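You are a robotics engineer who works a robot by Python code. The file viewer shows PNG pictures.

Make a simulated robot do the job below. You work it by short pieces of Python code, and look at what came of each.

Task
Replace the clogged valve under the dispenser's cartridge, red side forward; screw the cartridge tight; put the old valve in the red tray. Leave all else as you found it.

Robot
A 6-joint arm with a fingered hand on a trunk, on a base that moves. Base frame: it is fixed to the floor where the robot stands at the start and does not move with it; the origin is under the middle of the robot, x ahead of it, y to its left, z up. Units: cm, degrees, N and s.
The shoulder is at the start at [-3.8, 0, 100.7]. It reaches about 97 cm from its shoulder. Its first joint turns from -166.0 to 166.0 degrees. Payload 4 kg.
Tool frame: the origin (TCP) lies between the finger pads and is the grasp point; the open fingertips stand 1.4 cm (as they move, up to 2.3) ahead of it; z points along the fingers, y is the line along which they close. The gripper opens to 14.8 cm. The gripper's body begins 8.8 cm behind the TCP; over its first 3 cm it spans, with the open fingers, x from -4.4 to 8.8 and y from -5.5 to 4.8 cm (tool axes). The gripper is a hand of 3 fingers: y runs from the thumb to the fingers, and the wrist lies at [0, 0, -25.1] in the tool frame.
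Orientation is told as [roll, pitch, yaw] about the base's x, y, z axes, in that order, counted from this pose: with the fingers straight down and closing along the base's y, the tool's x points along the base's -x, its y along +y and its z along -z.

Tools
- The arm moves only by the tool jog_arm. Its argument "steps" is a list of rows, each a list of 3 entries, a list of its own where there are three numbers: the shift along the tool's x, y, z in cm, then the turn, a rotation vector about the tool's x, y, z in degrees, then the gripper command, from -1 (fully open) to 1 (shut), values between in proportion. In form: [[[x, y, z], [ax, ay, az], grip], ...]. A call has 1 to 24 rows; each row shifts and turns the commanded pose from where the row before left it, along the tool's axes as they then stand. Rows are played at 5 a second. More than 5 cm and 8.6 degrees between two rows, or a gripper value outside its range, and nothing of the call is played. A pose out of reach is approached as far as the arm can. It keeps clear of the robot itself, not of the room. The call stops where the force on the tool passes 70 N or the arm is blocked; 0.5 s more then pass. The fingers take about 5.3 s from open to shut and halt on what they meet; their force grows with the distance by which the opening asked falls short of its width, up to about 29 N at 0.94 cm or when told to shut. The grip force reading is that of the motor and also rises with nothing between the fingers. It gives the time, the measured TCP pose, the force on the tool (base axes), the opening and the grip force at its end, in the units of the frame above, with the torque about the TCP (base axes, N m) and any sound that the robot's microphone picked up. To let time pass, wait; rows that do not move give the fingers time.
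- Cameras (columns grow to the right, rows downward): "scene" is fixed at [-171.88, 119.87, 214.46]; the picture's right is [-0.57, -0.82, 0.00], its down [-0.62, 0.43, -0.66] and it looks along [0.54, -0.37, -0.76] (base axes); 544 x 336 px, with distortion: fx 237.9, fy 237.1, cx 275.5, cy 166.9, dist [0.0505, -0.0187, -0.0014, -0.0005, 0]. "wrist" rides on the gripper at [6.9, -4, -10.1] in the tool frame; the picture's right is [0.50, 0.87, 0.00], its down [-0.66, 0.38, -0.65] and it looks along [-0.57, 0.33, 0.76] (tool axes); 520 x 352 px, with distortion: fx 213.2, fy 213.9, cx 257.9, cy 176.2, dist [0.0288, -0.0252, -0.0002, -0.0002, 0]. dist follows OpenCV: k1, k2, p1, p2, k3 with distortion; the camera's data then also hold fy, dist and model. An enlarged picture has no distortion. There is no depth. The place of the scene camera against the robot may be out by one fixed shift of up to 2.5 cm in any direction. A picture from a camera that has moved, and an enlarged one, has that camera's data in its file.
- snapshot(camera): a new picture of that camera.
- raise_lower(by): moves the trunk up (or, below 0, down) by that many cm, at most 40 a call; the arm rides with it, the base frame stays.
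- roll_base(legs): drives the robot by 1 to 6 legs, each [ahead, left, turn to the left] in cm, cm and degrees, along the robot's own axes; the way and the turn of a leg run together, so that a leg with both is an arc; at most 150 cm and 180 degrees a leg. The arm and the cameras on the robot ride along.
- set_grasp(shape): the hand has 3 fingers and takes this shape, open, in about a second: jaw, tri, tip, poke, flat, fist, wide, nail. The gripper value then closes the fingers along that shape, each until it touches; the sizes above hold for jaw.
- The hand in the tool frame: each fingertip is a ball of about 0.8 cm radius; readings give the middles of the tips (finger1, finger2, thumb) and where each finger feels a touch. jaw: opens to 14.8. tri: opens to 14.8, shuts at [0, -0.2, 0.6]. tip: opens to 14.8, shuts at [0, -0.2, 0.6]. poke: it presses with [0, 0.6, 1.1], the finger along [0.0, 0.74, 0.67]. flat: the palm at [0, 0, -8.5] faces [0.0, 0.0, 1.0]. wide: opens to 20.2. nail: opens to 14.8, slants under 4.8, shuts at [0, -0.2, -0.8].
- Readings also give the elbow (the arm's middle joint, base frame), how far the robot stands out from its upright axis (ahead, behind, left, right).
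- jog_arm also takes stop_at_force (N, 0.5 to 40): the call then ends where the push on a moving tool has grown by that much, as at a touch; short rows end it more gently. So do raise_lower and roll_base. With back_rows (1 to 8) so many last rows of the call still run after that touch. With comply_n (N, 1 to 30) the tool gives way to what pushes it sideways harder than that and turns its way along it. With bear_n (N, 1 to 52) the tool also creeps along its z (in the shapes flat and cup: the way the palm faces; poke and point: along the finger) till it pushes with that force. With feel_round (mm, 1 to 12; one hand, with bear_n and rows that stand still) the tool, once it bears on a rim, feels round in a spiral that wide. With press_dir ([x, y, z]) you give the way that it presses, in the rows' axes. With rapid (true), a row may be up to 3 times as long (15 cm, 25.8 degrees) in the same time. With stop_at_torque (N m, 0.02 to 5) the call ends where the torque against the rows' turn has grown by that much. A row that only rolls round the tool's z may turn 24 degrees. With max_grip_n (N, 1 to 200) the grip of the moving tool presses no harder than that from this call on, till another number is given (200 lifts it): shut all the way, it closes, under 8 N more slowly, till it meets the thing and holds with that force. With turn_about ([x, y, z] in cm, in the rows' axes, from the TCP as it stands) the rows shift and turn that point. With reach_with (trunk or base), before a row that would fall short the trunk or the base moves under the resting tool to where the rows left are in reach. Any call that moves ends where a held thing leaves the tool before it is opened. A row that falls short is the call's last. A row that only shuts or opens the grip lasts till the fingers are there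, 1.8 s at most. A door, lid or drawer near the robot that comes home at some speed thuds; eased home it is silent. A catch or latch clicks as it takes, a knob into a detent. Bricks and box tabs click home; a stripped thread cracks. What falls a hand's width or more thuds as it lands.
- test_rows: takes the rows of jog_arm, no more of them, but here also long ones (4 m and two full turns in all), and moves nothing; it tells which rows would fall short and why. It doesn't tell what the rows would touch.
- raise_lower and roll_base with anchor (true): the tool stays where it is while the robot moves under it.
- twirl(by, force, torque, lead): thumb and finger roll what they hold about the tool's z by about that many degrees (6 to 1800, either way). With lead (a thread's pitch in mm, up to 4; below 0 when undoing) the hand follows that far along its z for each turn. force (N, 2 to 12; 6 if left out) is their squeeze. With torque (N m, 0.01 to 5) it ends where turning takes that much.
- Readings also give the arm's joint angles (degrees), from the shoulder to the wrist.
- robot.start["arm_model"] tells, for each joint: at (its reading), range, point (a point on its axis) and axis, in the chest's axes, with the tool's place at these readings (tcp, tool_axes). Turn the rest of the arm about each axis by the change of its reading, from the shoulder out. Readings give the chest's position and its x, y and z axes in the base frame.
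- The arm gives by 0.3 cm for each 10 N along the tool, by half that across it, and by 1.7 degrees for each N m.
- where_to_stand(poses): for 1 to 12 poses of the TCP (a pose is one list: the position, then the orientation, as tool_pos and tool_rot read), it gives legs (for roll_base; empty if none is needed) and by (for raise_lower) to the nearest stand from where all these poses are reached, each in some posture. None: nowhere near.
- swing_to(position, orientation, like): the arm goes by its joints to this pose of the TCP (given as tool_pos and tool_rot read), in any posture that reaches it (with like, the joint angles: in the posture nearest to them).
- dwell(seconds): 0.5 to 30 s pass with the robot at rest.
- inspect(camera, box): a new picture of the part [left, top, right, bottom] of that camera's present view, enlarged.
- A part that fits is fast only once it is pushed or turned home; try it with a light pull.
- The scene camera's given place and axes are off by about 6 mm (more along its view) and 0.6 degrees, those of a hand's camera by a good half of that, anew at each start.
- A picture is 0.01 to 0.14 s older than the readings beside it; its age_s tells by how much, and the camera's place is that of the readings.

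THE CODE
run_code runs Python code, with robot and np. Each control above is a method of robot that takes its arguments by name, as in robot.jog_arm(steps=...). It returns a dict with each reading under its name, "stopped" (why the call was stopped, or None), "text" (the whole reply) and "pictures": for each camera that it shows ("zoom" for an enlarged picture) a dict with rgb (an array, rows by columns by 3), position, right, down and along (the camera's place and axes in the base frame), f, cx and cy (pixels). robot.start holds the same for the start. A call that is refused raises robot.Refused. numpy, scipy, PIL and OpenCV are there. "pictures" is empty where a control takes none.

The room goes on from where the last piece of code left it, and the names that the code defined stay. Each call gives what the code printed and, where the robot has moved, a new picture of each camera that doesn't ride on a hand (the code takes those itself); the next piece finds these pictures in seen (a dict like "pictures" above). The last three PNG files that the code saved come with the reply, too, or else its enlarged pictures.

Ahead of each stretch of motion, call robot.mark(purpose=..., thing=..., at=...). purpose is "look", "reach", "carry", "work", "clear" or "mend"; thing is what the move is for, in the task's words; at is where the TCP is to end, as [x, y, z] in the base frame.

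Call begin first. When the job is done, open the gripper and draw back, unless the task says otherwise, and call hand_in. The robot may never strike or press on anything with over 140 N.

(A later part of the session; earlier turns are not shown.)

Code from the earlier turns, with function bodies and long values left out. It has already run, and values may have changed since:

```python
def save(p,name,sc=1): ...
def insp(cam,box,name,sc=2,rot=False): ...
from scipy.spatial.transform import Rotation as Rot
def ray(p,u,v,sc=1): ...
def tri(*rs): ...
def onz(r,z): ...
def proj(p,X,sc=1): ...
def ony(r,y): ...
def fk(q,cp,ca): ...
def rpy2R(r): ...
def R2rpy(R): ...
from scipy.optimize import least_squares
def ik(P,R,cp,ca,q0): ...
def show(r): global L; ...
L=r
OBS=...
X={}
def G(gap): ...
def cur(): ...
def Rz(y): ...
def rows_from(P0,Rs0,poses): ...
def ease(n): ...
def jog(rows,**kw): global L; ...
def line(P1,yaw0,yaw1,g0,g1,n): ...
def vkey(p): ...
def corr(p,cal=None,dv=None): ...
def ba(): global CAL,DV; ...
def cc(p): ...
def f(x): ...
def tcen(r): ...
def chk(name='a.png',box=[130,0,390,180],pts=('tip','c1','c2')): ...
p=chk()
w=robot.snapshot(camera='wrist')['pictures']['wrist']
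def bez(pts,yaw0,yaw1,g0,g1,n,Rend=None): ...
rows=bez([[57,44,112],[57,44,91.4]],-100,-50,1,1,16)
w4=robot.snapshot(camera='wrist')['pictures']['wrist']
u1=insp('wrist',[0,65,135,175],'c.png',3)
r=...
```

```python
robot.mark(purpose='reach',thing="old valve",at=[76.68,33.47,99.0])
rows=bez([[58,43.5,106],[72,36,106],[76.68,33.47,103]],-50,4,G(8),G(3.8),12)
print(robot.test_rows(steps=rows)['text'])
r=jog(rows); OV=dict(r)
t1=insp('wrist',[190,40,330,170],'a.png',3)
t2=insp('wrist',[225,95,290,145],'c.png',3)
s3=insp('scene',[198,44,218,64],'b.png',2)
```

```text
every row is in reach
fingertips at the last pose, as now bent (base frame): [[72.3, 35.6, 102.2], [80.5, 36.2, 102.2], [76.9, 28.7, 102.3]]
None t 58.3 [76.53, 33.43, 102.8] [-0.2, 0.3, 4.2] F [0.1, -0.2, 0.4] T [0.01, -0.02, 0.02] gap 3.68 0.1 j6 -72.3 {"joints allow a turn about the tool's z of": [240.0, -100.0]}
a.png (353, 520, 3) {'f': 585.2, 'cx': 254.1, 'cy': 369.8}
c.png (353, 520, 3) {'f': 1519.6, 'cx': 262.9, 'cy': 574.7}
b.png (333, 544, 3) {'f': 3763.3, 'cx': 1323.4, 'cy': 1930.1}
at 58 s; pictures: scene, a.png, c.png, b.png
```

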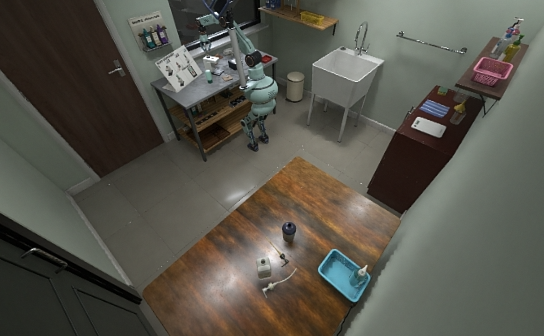

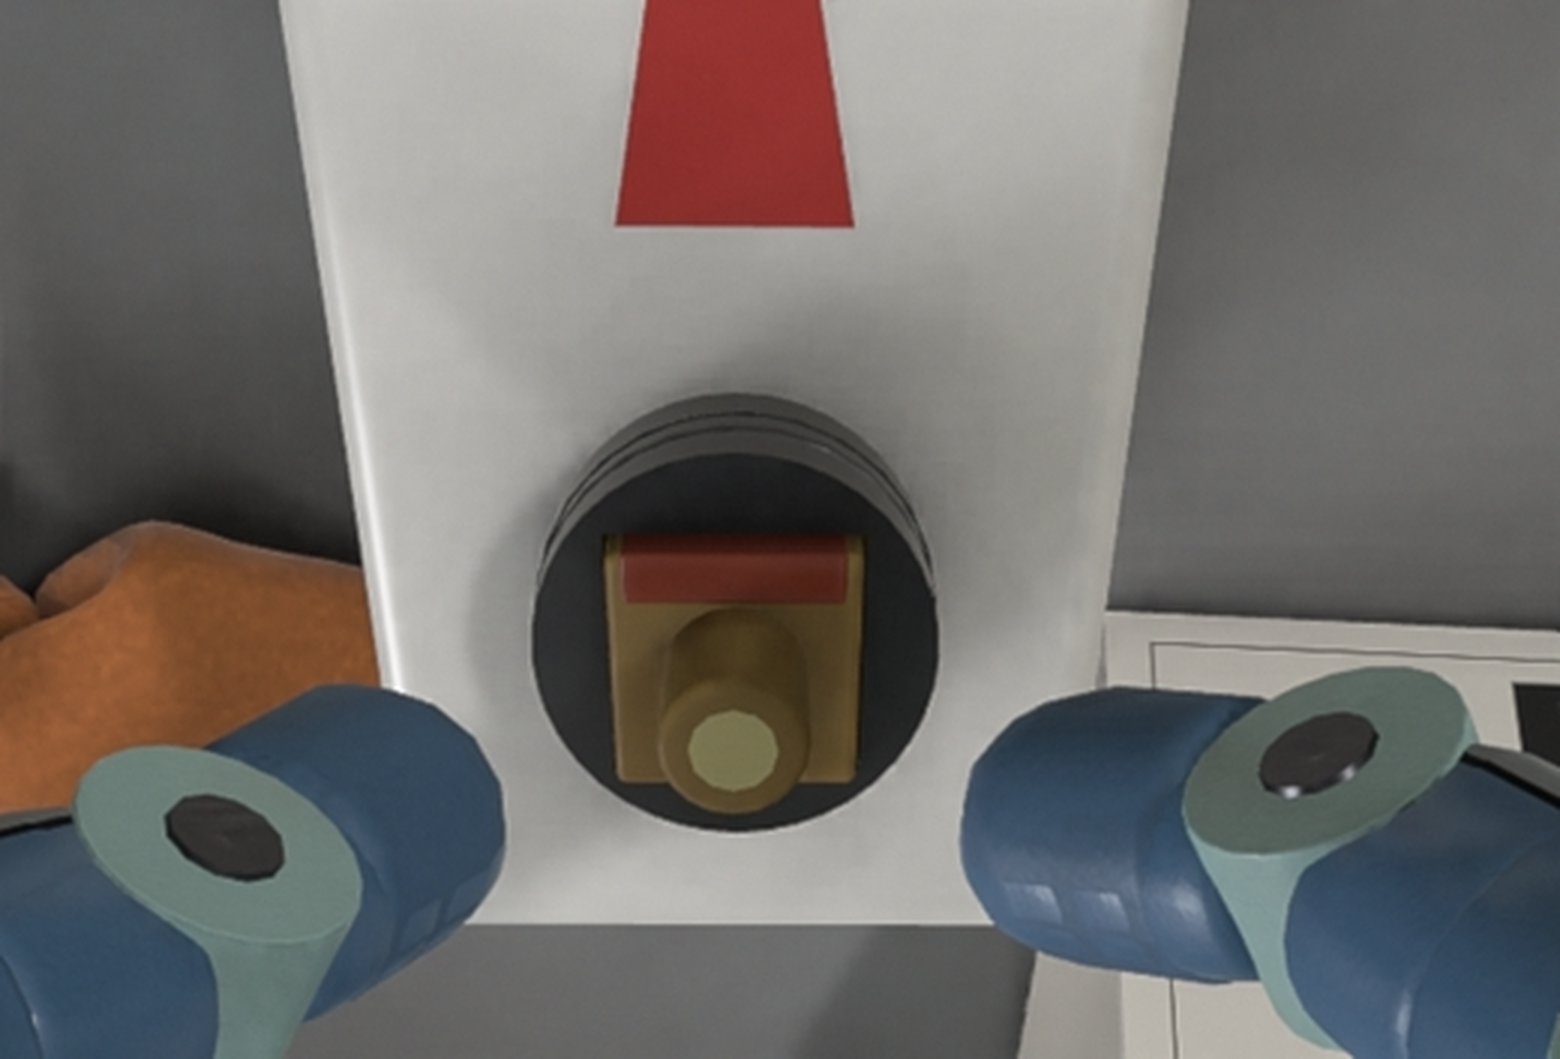

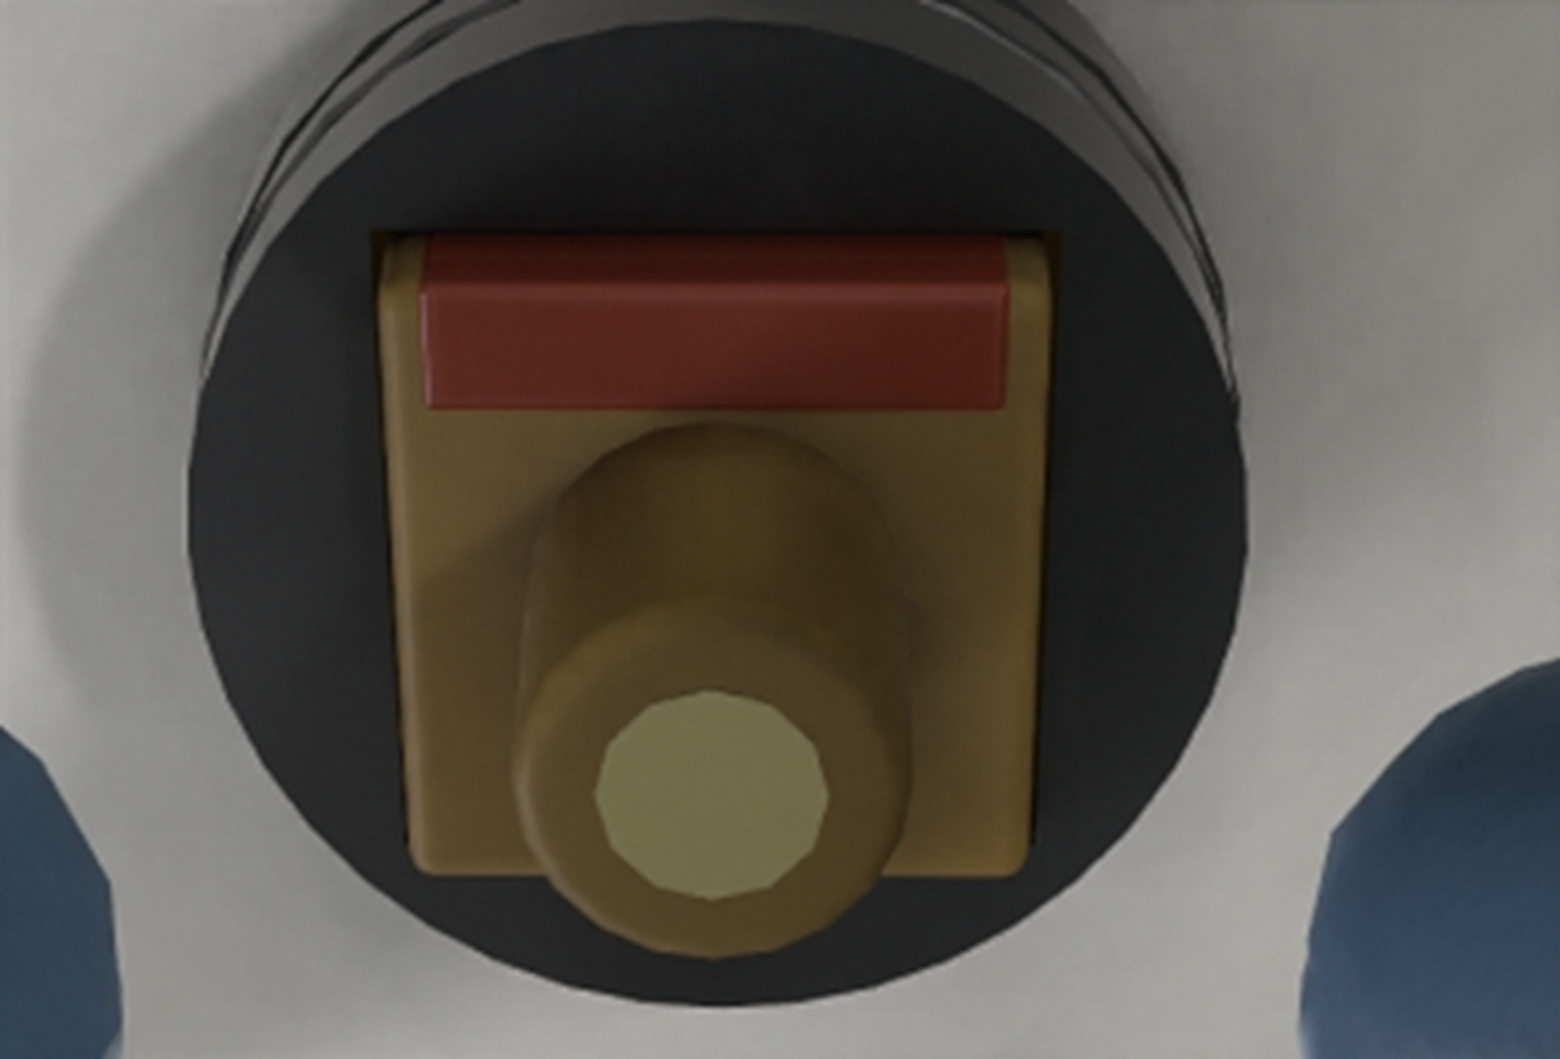

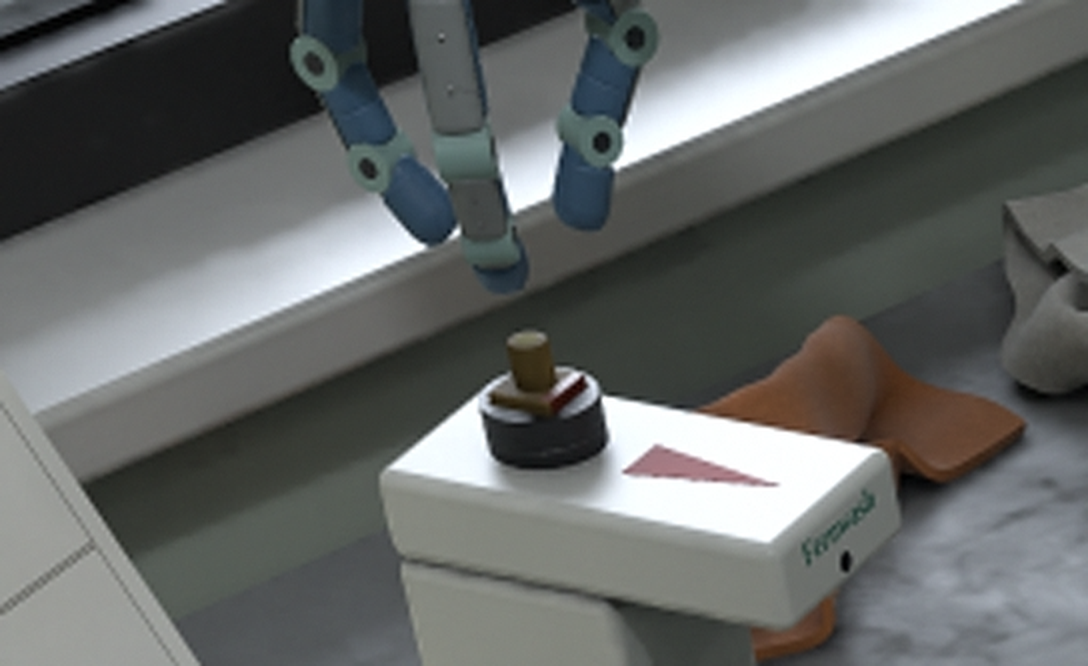

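```python
OBS['c1'].append((t1,855,227)); OBS['c2'].append((t1,615,225)); OBS['bdin'].append((t1,1154,644))
OBS['vtop'].append((u1,610,878)); OBS['red1'].append((u1,566,727)); OBS['vc'].append((u1,709,655))
OBS['c1'].append((p,565,454)); OBS['tip'].append((p,331,575))
ba()
for n in ['vtop','tip','c1','c2','red1','red2','vc','padL','padN']: print(n,X[n])
q=cc(t2); q1=cc(t1)
def circ(p,pts,z):
    Q=np.array([onz(ray(p,u,v,3),z)[:2] for u,v in pts]); s=least_squares(lambda x:np.linalg.norm(Q-x[:2],axis=1)-x[2],[*Q.mean(0),2]); return s.x
NT=[(720,19),(188,520),(1248,535),(720,1006),(340,860),(1100,858),(350,160),(1085,157)]
for z in (96.8,97,97.2): print(z,circ(q,NT,z), onz(ray(q,371,230,3),z), onz(ray(q,1062,231,3),z))
print('neck foot',onz(ray(q1,736,392,3),X['c1'][2]))
for z in (98.6,98.8,99,99.2): print(z,onz(ray(q,712,795,3),z))
for z in (97.2,97.4,97.6): print(z,[onz(ray(q,*uv,3),z) for uv in [(379,283),(1053,283),(412,877),(1029,877)]])
```

```text
CAL [ 0.17  0.11  0.07 -0.01  0.07 -0.02] [0.05 0.24 0.28 0.06 0.08 0.08] rms 0.5472291220929789
vtop [53.21 25.75 84.72]
tip [69.16 28.43 95.42]
c1 [73.11 32.41 95.44]
c2 [74.34 30.59 95.42]
red1 [52.15 25.02 83.25]
red2 [54.22 24.96 83.25]
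vc [52.07 26.95 83.19]
padL [57.84 30.07 81.17]
padN [48.87 30.33 81.13]
96.8 [76.74 33.53  2.03] [76.4  31.77 96.8 ] [74.98 33.87 96.8 ]
97 [76.66 33.48  2.01] [76.33 31.74 97.  ] [74.92 33.82 97.  ]
97.2 [76.58 33.43  1.98] [76.25 31.71 97.2 ] [74.86 33.76 97.2 ]
neck foot [74.97 32.33 95.44]
98.6 [76.79 33.56 98.6 ]
98.8 [76.7 33.5 98.8]
99 [76.61 33.44 99.  ]
99.2 [76.51 33.38 99.2 ]
97.2 [array([76.4 , 31.84, 97.2 ]), array([75.04, 33.85, 97.2 ]), array([78.41, 33.19, 97.2 ]), array([77.05, 35.21, 97.2 ])]
97.4 [array([76.32, 31.81, 97.4 ]), array([74.97, 33.79, 97.4 ]), array([78.31, 33.14, 97.4 ]), array([76.96, 35.13, 97.4 ])]
97.6 [array([76.24, 31.77, 97.6 ]), array([74.91, 33.73, 97.6 ]), array([78.2 , 33.09, 97.6 ]), array([76.87, 35.06, 97.6 ])]
at 58 s; pictures: none, as the robot has not moved
```

```python
AX=np.array([76.66,33.46])
rows=bez([[AX[0],AX[1],98.85]],4.2,4,G(3.8),G(2.8),6)
r=jog(rows,stop_at_force=6)
t3=insp('wrist',[200,110,320,220],'b.png',2)
r=jog([[[0,0,0],[0,0,0],G(1.8)],[[0,0,0],[0,0,0],1.0],[[0,0,0],[0,0,0],1.0]],max_grip_n=15); print(r['fingertips']); OG=dict(r)
t4=insp('wrist',[200,110,320,220],'a.png',3)
s3=insp('scene',[198,44,218,64],'c.png',2)
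```

```text
None t 60.5 [76.62, 33.5, 98.96] [-0.1, -0.1, 3.7] F [-0.3, 0.1, -0.8] T [0.02, 0.02, 0.03] gap 2.87 0.1 j6 -71.7 {"joints allow a turn about the tool's z of": [240.0, -100.0]}
b.png (353, 520, 3) {'f': 687.6, 'cx': 253.2, 'cy': 212.2}
None t 62.1 [76.63, 33.5, 98.99] [-0.1, -0.1, 3.7] F [-0.1, -1.1, 0.0] T [0.01, -0.01, 0.05] gap 1.3 14.8 j6 -71.7 {'mean force': [0.14, -0.1, -0.03], 'touch': [[0.6, 0.3, 0.51], [-0.59, 0.29, 0.52], [0.0, -0.82, 0.5]], "joints allow a turn about the tool's z of": [240.0, -100.0]}
[[1.02, 0.53, 0.52], [-0.94, 0.53, 0.52], [0.03, -1.27, 0.47]]
a.png (353, 520, 3) {'f': 687.6, 'cx': 253.2, 'cy': 212.2}
c.png (333, 544, 3) {'f': 3763.3, 'cx': 1323.4, 'cy': 1930.1}
at 62 s; pictures: scene, b.png, a.png, c.png
```

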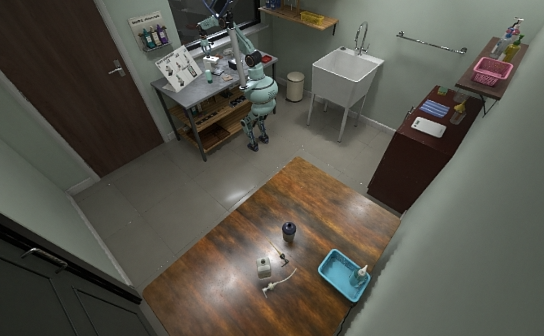

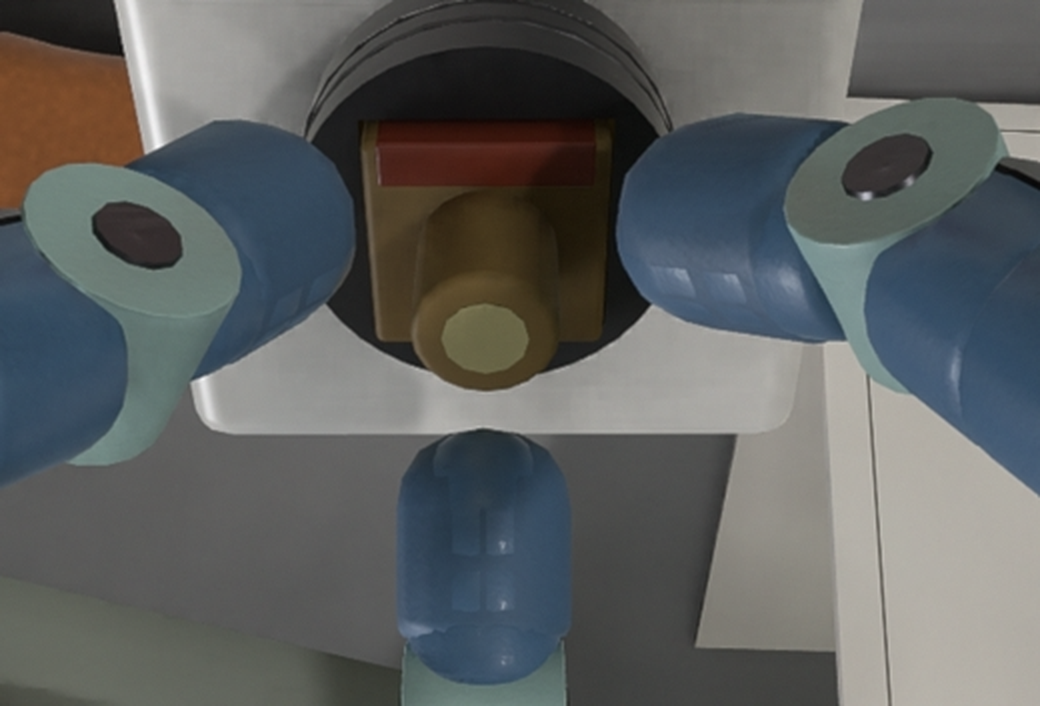

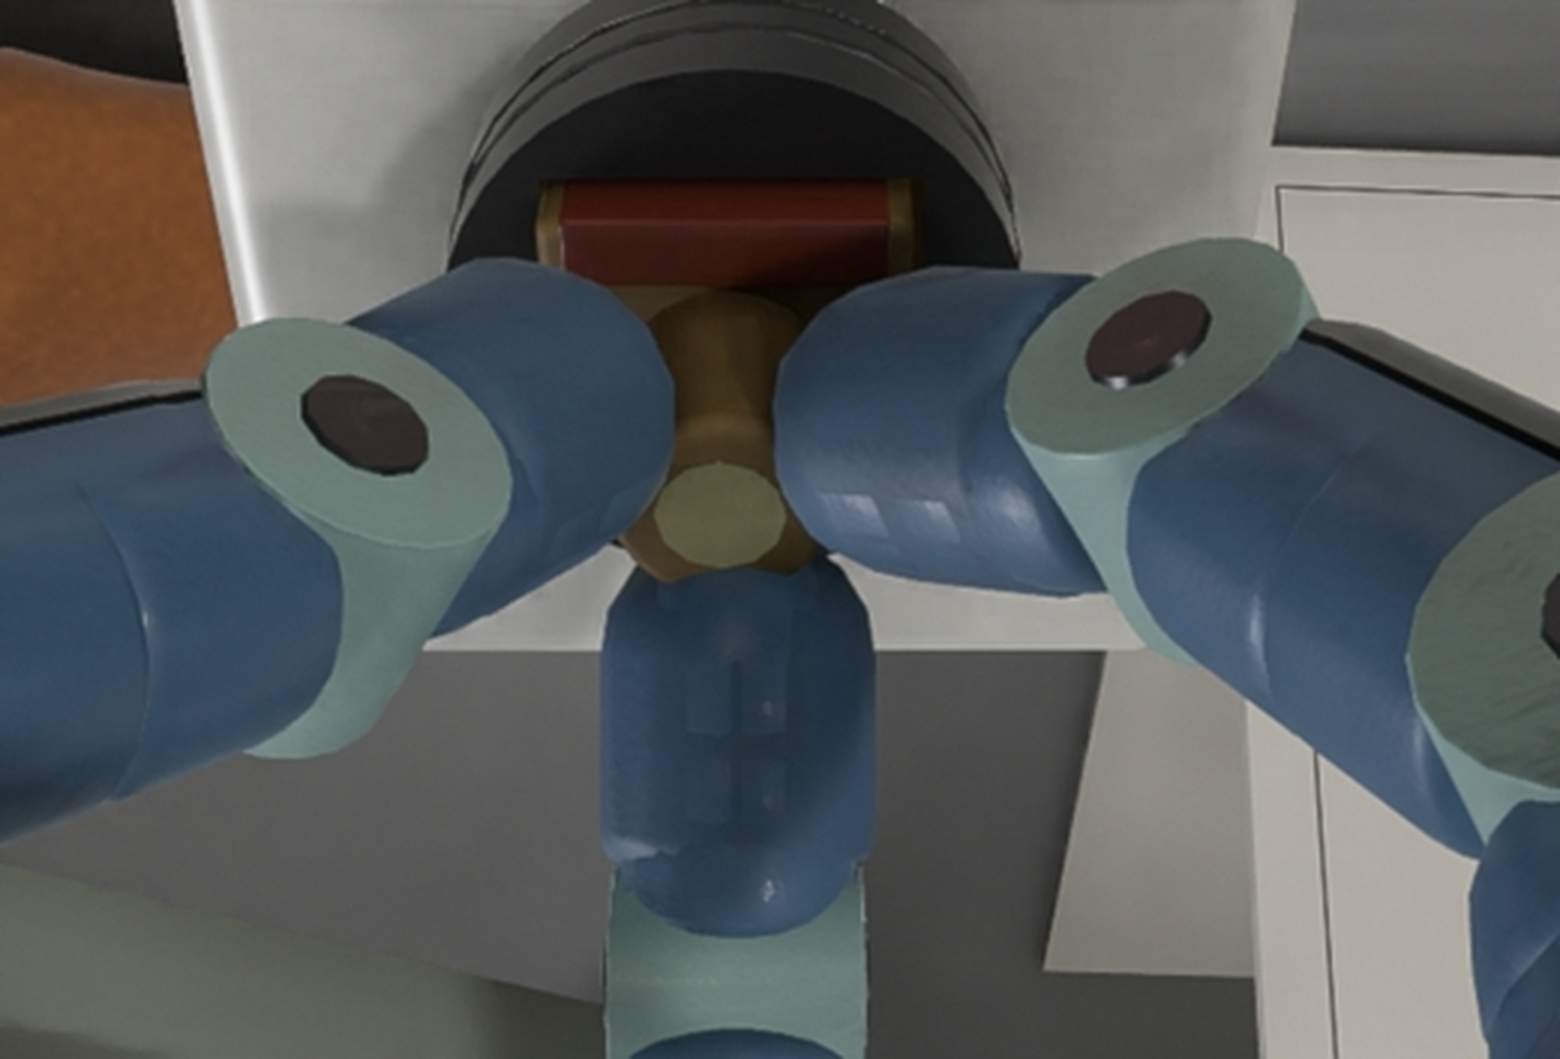

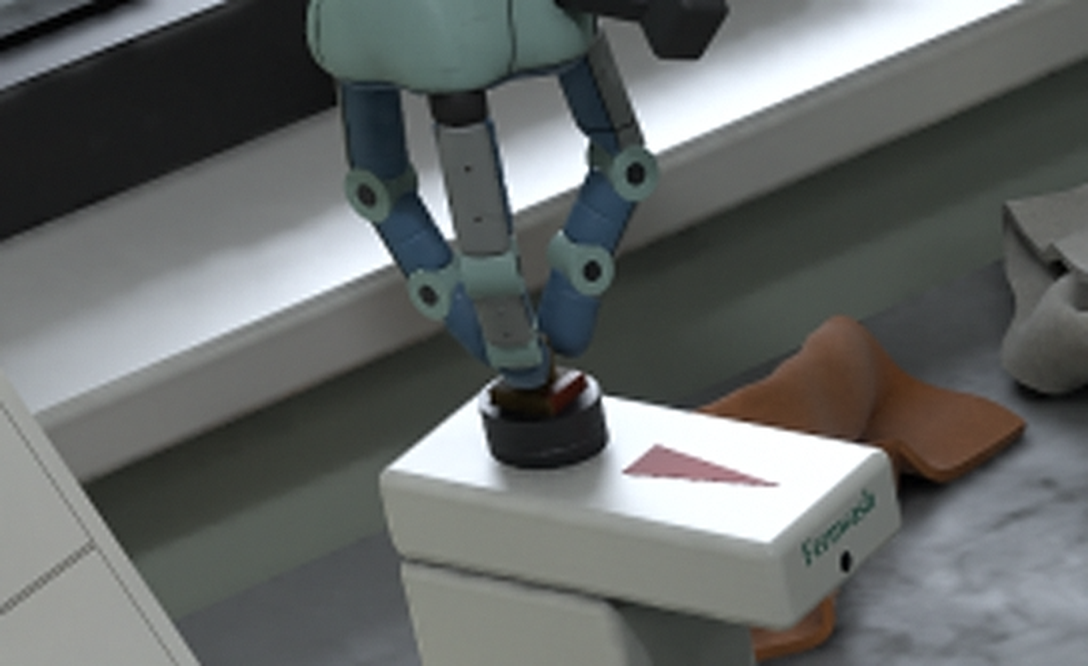

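```python
TR=(X['tr1']+X['tr2'])/2; dd=X['tr2']-X['tr1']; dd=np.array([dd[1],-dd[0],0])/np.linalg.norm(dd); TRAY=TR+dd*6.15; print(TRAY)
robot.mark(purpose='carry',thing="old valve",at=[float(TRAY[0]),float(TRAY[1]),84.3])
r=jog([[[0,0,-0.4],[0,0,0],1.0]]*7,stop_at_force=10); OL=dict(r)
t5=insp('wrist',[200,80,320,190],'a.png',3)
s3=insp('scene',[198,44,218,64],'c.png',2)
```

```text
[ 63.6  -29.91  83.18]
None t 63.9 [76.8, 33.54, 101.73] [-0.1, -0.1, 3.7] F [-0.1, 0.4, 0.3] T [0.0, -0.01, 0.01] gap 1.32 14.9 j6 -71.8 {'touch': [[0.59, 0.22, 0.46], [-0.63, 0.15, 0.57], [-0.01, -0.78, 0.46]], "joints allow a turn about the tool's z of": [240.0, -100.0]}
a.png (353, 520, 3) {'f': 689.8, 'cx': 253.2, 'cy': 308.5}
c.png (333, 544, 3) {'f': 3763.3, 'cx': 1323.4, 'cy': 1930.1}
at 64 s; pictures: scene, a.png, c.png
```

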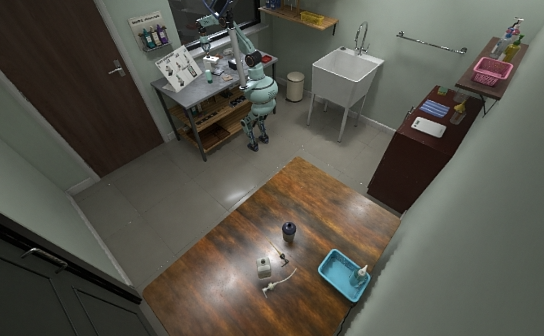

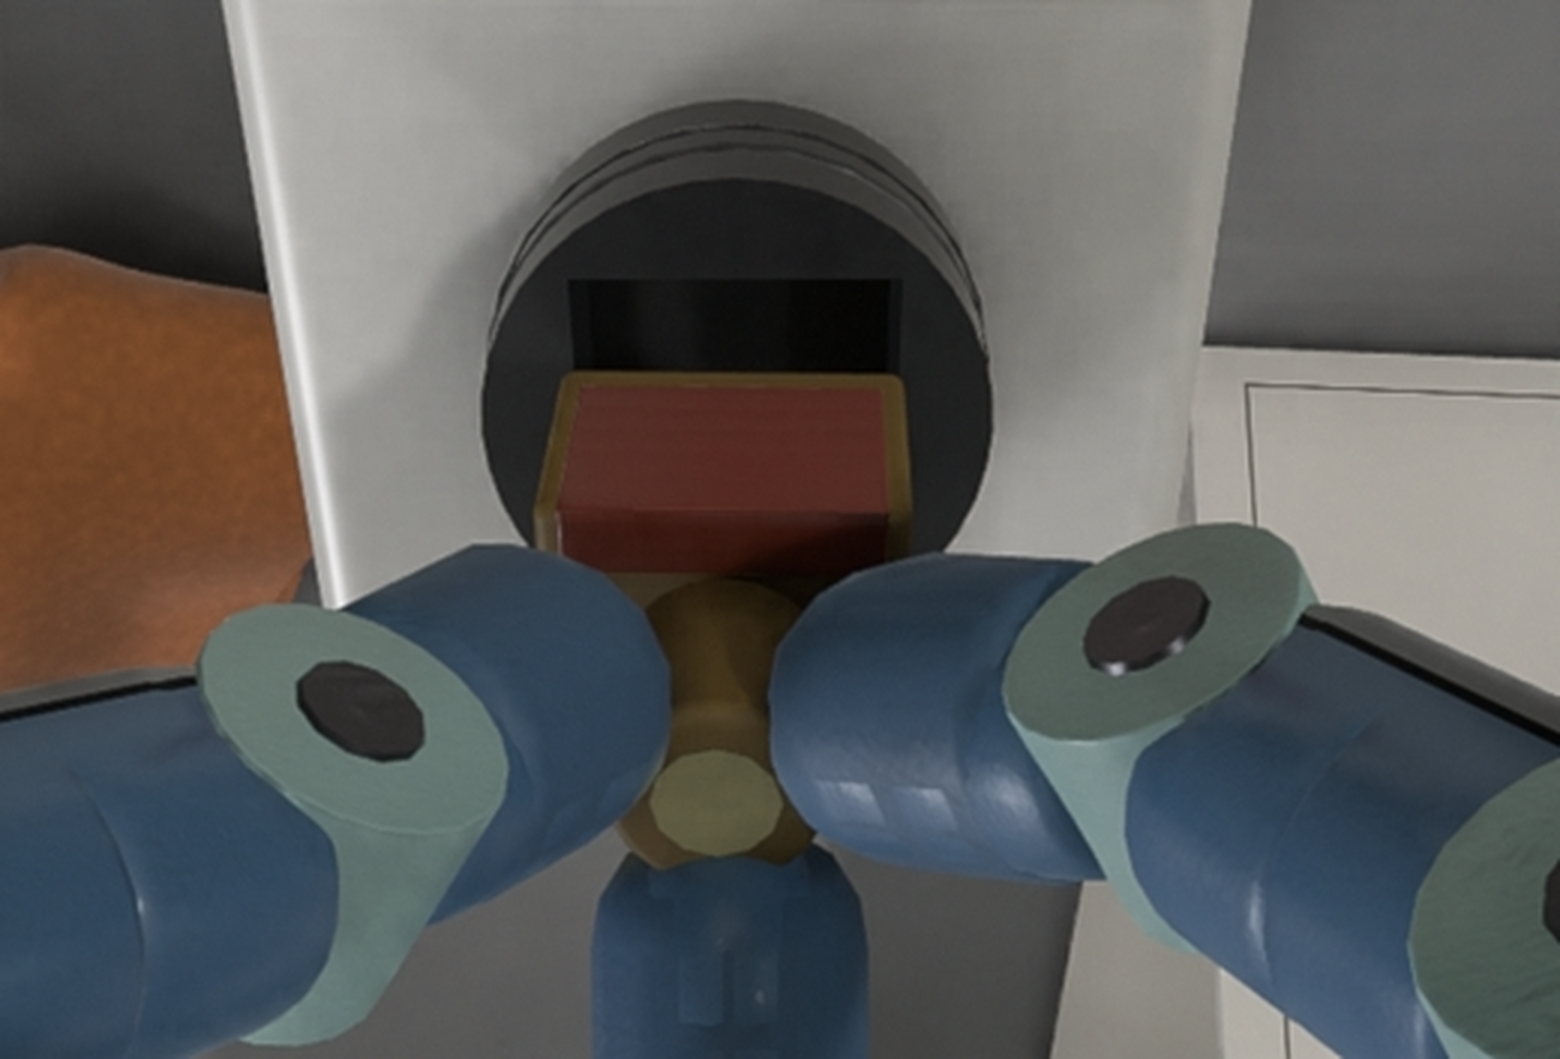

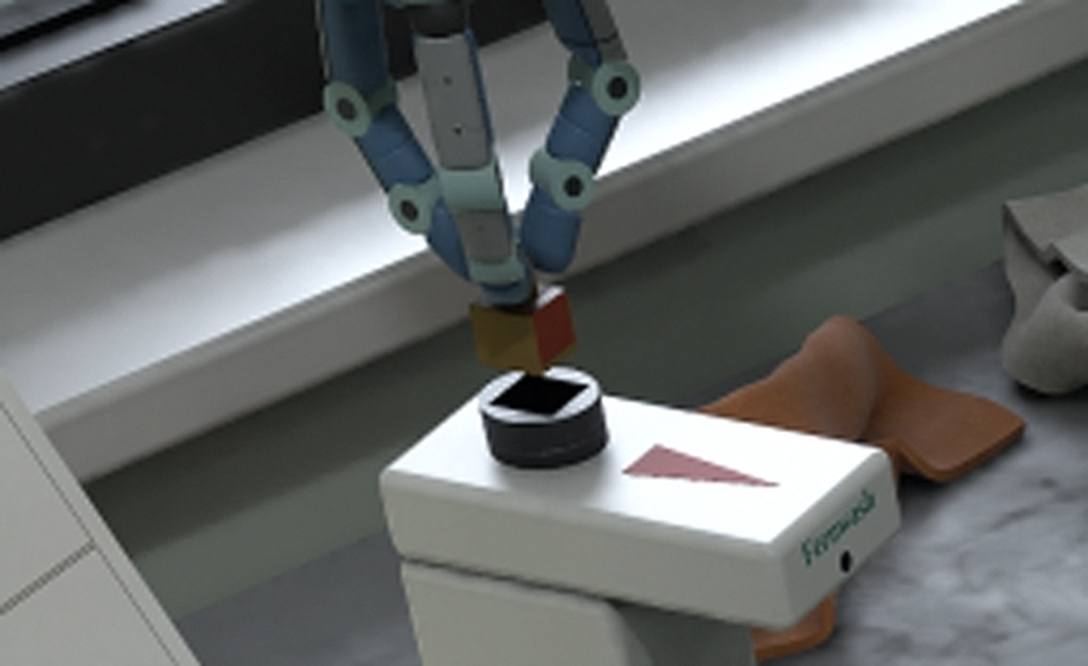

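```python
robot.mark(purpose='carry',thing="old valve",at=[53.5,15.5,84.0])
rows=bez([[72,30,106],[52,16,108],[53.5,15.5,98],[53.5,15.5,85.2]],3.7,58,1,1,17)
print(robot.test_rows(steps=rows)['text'])
P,R=cur()
for rw in rows:
    P=P+R@rw[0]; R=R@Rot.from_rotvec(rw[1],degrees=True).as_matrix(); print(P,end=' ')
r=jog(rows); print(r['joint angles'])
r=jog([[[0,0,0.15],[0,0,0],1.0]]*12,stop_at_force=2.5)
w5=robot.snapshot(camera='wrist')['pictures']['wrist']; save(w5,'a.png',2)
s3=insp('scene',[200,52,240,82],'c.png',2)
```

```text
every row is in reach
fingertips at the last pose, as now bent (base frame): [[52.4, 15.0, 84.6], [53.5, 16.6, 84.6], [54.5, 14.8, 84.6]]
[ 76.02  32.97 102.31] [ 74.32  31.74 103.18] [ 72.1   30.14 103.93] [ 69.83  28.5  104.42] [ 67.55  26.84 104.68] [ 65.26  25.16 104.72] [ 63.    23.47 104.49] [ 60.78  21.8  103.94] [ 58.67  20.16 102.98] [ 56.78  18.66 101.51] [55.28 17.4  99.47] [54.28 16.49 96.98] [53.75 15.94 94.25] [53.53 15.65 91.44] [53.49 15.53 88.6 ] [53.5  15.5  86.34] [53.5 15.5 85.2] None t 67.7 [53.5, 15.6, 84.84] [-0.1, 0.2, 58.1] F [0.1, 0.6, -0.3] T [0.02, -0.03, -0.03] gap 1.33 14.9 j6 -143.4 {'touch': [[0.59, 0.28, 0.51], [-0.6, 0.23, 0.53], [0.04, -0.79, 0.5]], "joints allow a turn about the tool's z of": [320.0, -30.0]}
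[6.2, 18.9, 0.0, 135.5, 2.4, 17.1, -143.4]
stopped in row 10: the force on the tool changed by as much as was asked; the commanded pose now lies on the row's line, as far along as the tool got t 70.3 [53.39, 15.54, 83.77] [-0.2, 0.1, 58.1] F [0.7, 0.5, 1.6] T [-0.02, 0.01, -0.02] gap 1.33 14.7 j6 -143.7 {'touch': [[0.6, 0.22, 0.48], [-0.67, 0.17, 0.54], [0.04, -0.88, 0.51]], "joints allow a turn about the tool's z of": [320.0, -30.0], 'stopped in row 10': "the force on the tool changed by as much as was asked; the commanded pose now lies on the row's line, as far along as the tool got"}
c.png (333, 544, 3) {'f': 2673.4, 'cx': 888.0, 'cy': 1278.4}
at 70 s; pictures: scene, a.png, c.png
```

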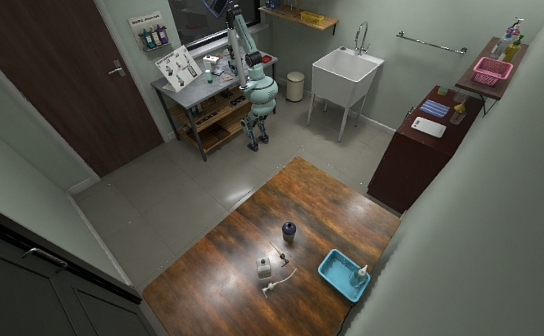

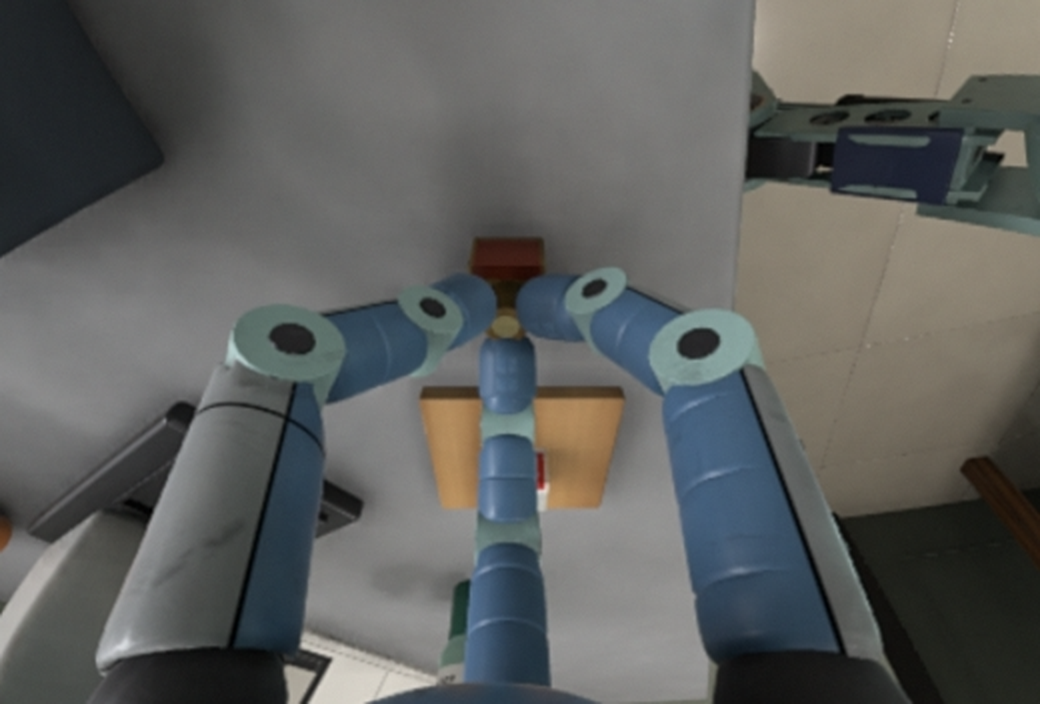

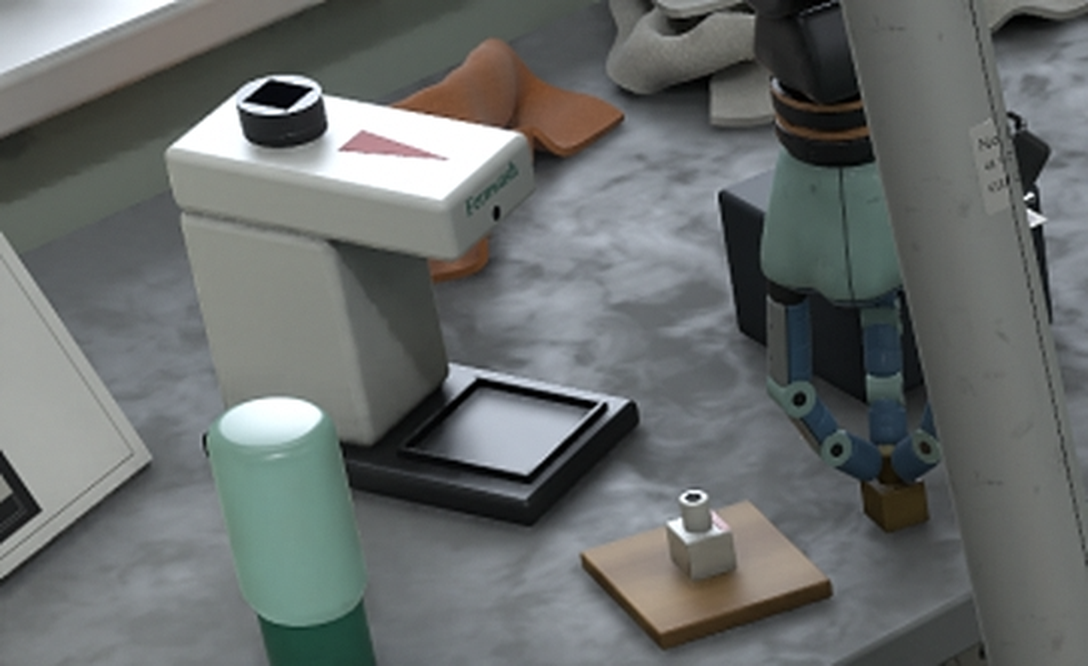

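```python
OSET=dict(L)
robot.mark(purpose='clear',thing="old valve",at=[53.4,15.5,86])
r=jog([[[0,0,0],[0,0,0],G(3.0)],[[0,0,-0.8],[0,0,0],G(3.2)],[[0,0,-1.4],[0,0,0],G(3.2)]])
o1=insp('wrist',[200,80,320,190],'c.png',2)
robot.mark(purpose='reach',thing="new valve",at=[53.21,25.75,84.7])
rows=bez([[53.4,16,89.5],[53.21,25,89.5],[53.21,25.75,87.3]],58.1,58.4,G(3.2),G(3.2),8)
r=jog(rows)
n1=insp('wrist',[200,80,320,190],'a.png',3)
```

```text
None t 72.0 [53.22, 15.44, 86.17] [-0.2, 0.1, 58.1] F [0.4, -0.5, -0.1] T [0.06, 0.0, 0.02] gap 3.09 0.0 j6 -143.3 {"joints allow a turn about the tool's z of": [320.0, -30.0]}
c.png (353, 520, 3) {'f': 689.8, 'cx': 253.2, 'cy': 308.5}
None t 73.8 [53.52, 25.86, 87.24] [0.0, 0.0, 58.6] F [-0.4, -0.3, 0.4] T [-0.03, -0.01, -0.01] gap 3.09 0.1 j6 -122.5 {"joints allow a turn about the tool's z of": [290.0, -50.0]}
a.png (353, 520, 3) {'f': 689.8, 'cx': 253.2, 'cy': 308.5}
at 74 s; pictures: scene, c.png, a.png
```

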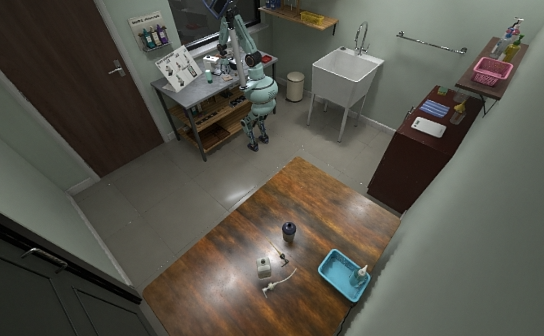

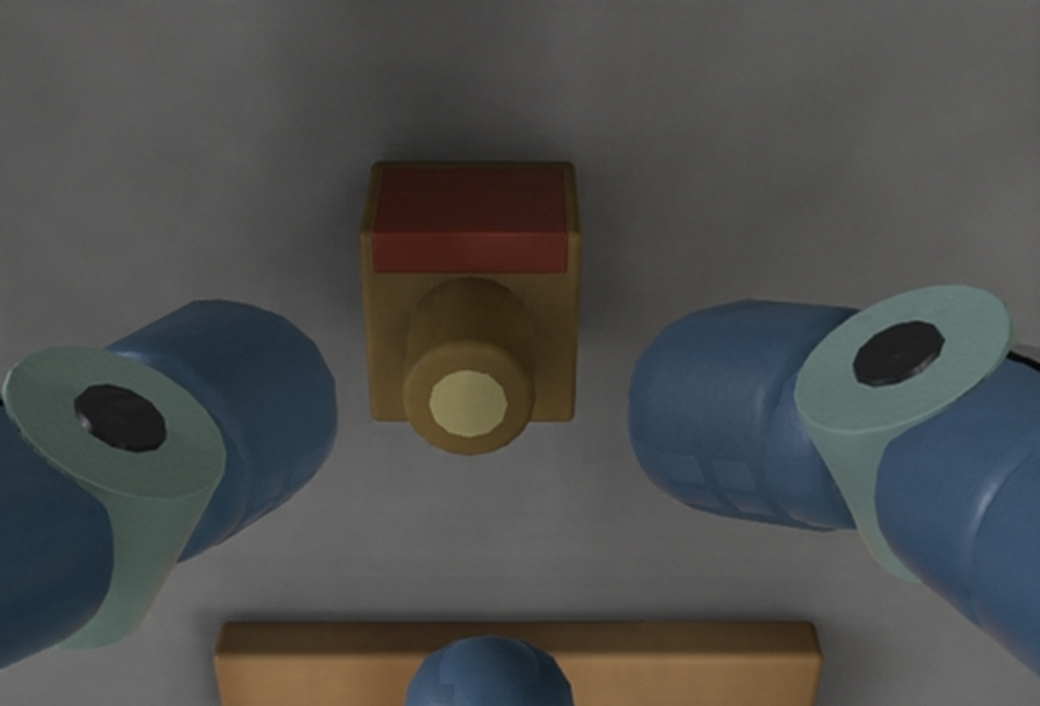

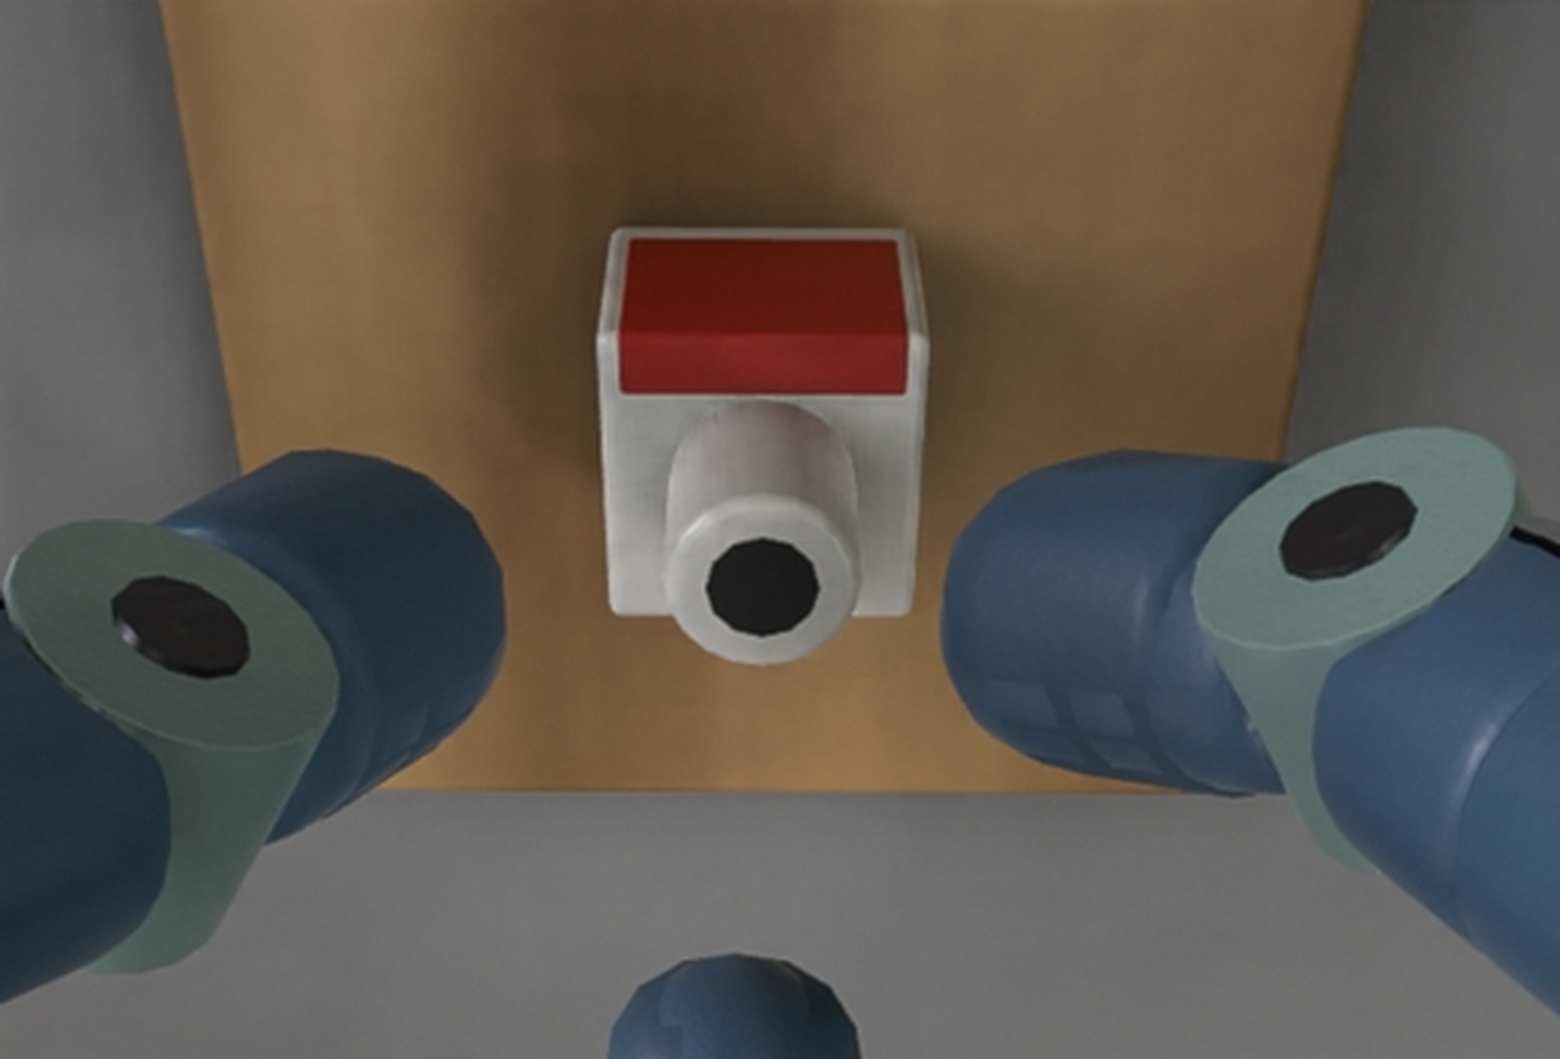

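```python
q=cc(n1); V=onz(ray(q,763,587,3),84.72); print(V)
a,b=onz(ray(q,621,392,3),83.24),onz(ray(q,907,394,3),83.24); print(a,b,np.linalg.norm(a-b),np.degrees(np.arctan2(*(a-b)[1::-1])))
q=cc(t2); a,b=onz(ray(q,426,409,3),97.44),onz(ray(q,1007,410,3),97.44); print(np.linalg.norm(a-b))
print('old on bench',onz(ray(cc(o1),468,403,2),83.85))
rows=bez([[V[0],V[1],86],[V[0],V[1],84.65]],58.6,58.4,G(3.2),G(2.8),5)
r=jog(rows,stop_at_force=5)
n2=insp('wrist',[200,110,320,220],'a.png',2)
```

```text
[53.12 25.81 84.72]
[54.14 25.03 83.24] [52.04 25.1  83.24] 2.1043649730403984 -1.8320706831276707
2.101591979717142
old on bench [53.52 15.27 83.85]
None t 75.4 [52.96, 25.93, 84.52] [0.1, -0.1, 58.6] F [0.8, 0.1, -0.5] T [0.01, -0.03, 0.0] gap 2.78 0.1 j6 -121.9 {"joints allow a turn about the tool's z of": [290.0, -50.0]}
a.png (353, 520, 3) {'f': 687.6, 'cx': 253.2, 'cy': 212.2}
at 75 s; pictures: scene, a.png
```

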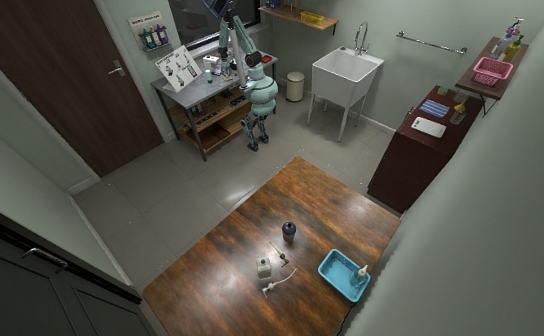

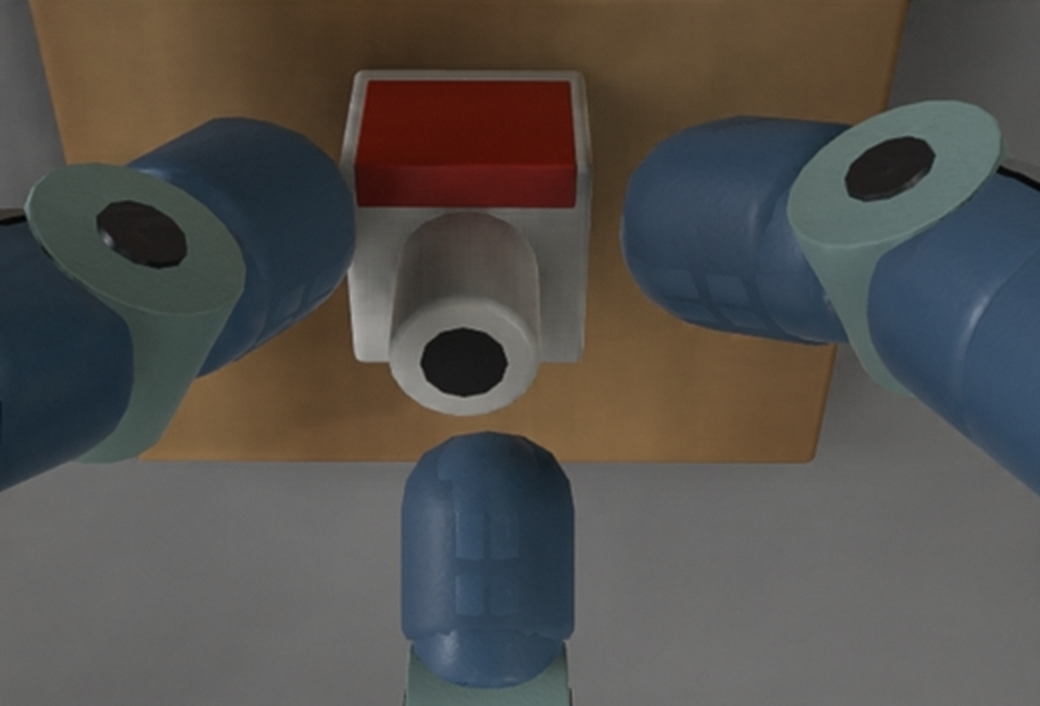

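```python
q=cc(n2); V=onz(ray(q,464,362,2),84.72); print(V)
P,R=cur(); d=R.T@(np.array([V[0],V[1],84.62])-P); print(d)
r=jog([[list(map(float,d)),[0,0,0],G(2.3)],[[0,0,0],[0,0,0],G(1.8)],[[0,0,0],[0,0,0],1.0],[[0,0,0],[0,0,0],1.0]],max_grip_n=15); print(r['fingertips']); NG=dict(r)
n3=insp('wrist',[200,80,320,190],'a.png',3)
```

```text
[53.12 25.83 84.72]
[ 0.   -0.18 -0.1 ]
None t 76.9 [53.18, 25.77, 84.69] [0.1, -0.2, 58.5] F [0.9, 0.0, 0.5] T [0.04, -0.03, 0.01] gap 1.52 14.9 j6 -122.2 {'mean force': [0.04, -0.11, 0.06], 'touch': [[0.4, 0.38, 0.37], [-0.67, 0.31, 0.45], [0.01, -0.68, 0.37]], "joints allow a turn about the tool's z of": [290.0, -50.0]}
[[1.0, 0.61, 0.45], [-1.05, 0.62, 0.43], [-0.02, -1.38, 0.53]]
a.png (353, 520, 3) {'f': 689.8, 'cx': 253.2, 'cy': 308.5}
at 77 s; pictures: scene, a.png
```

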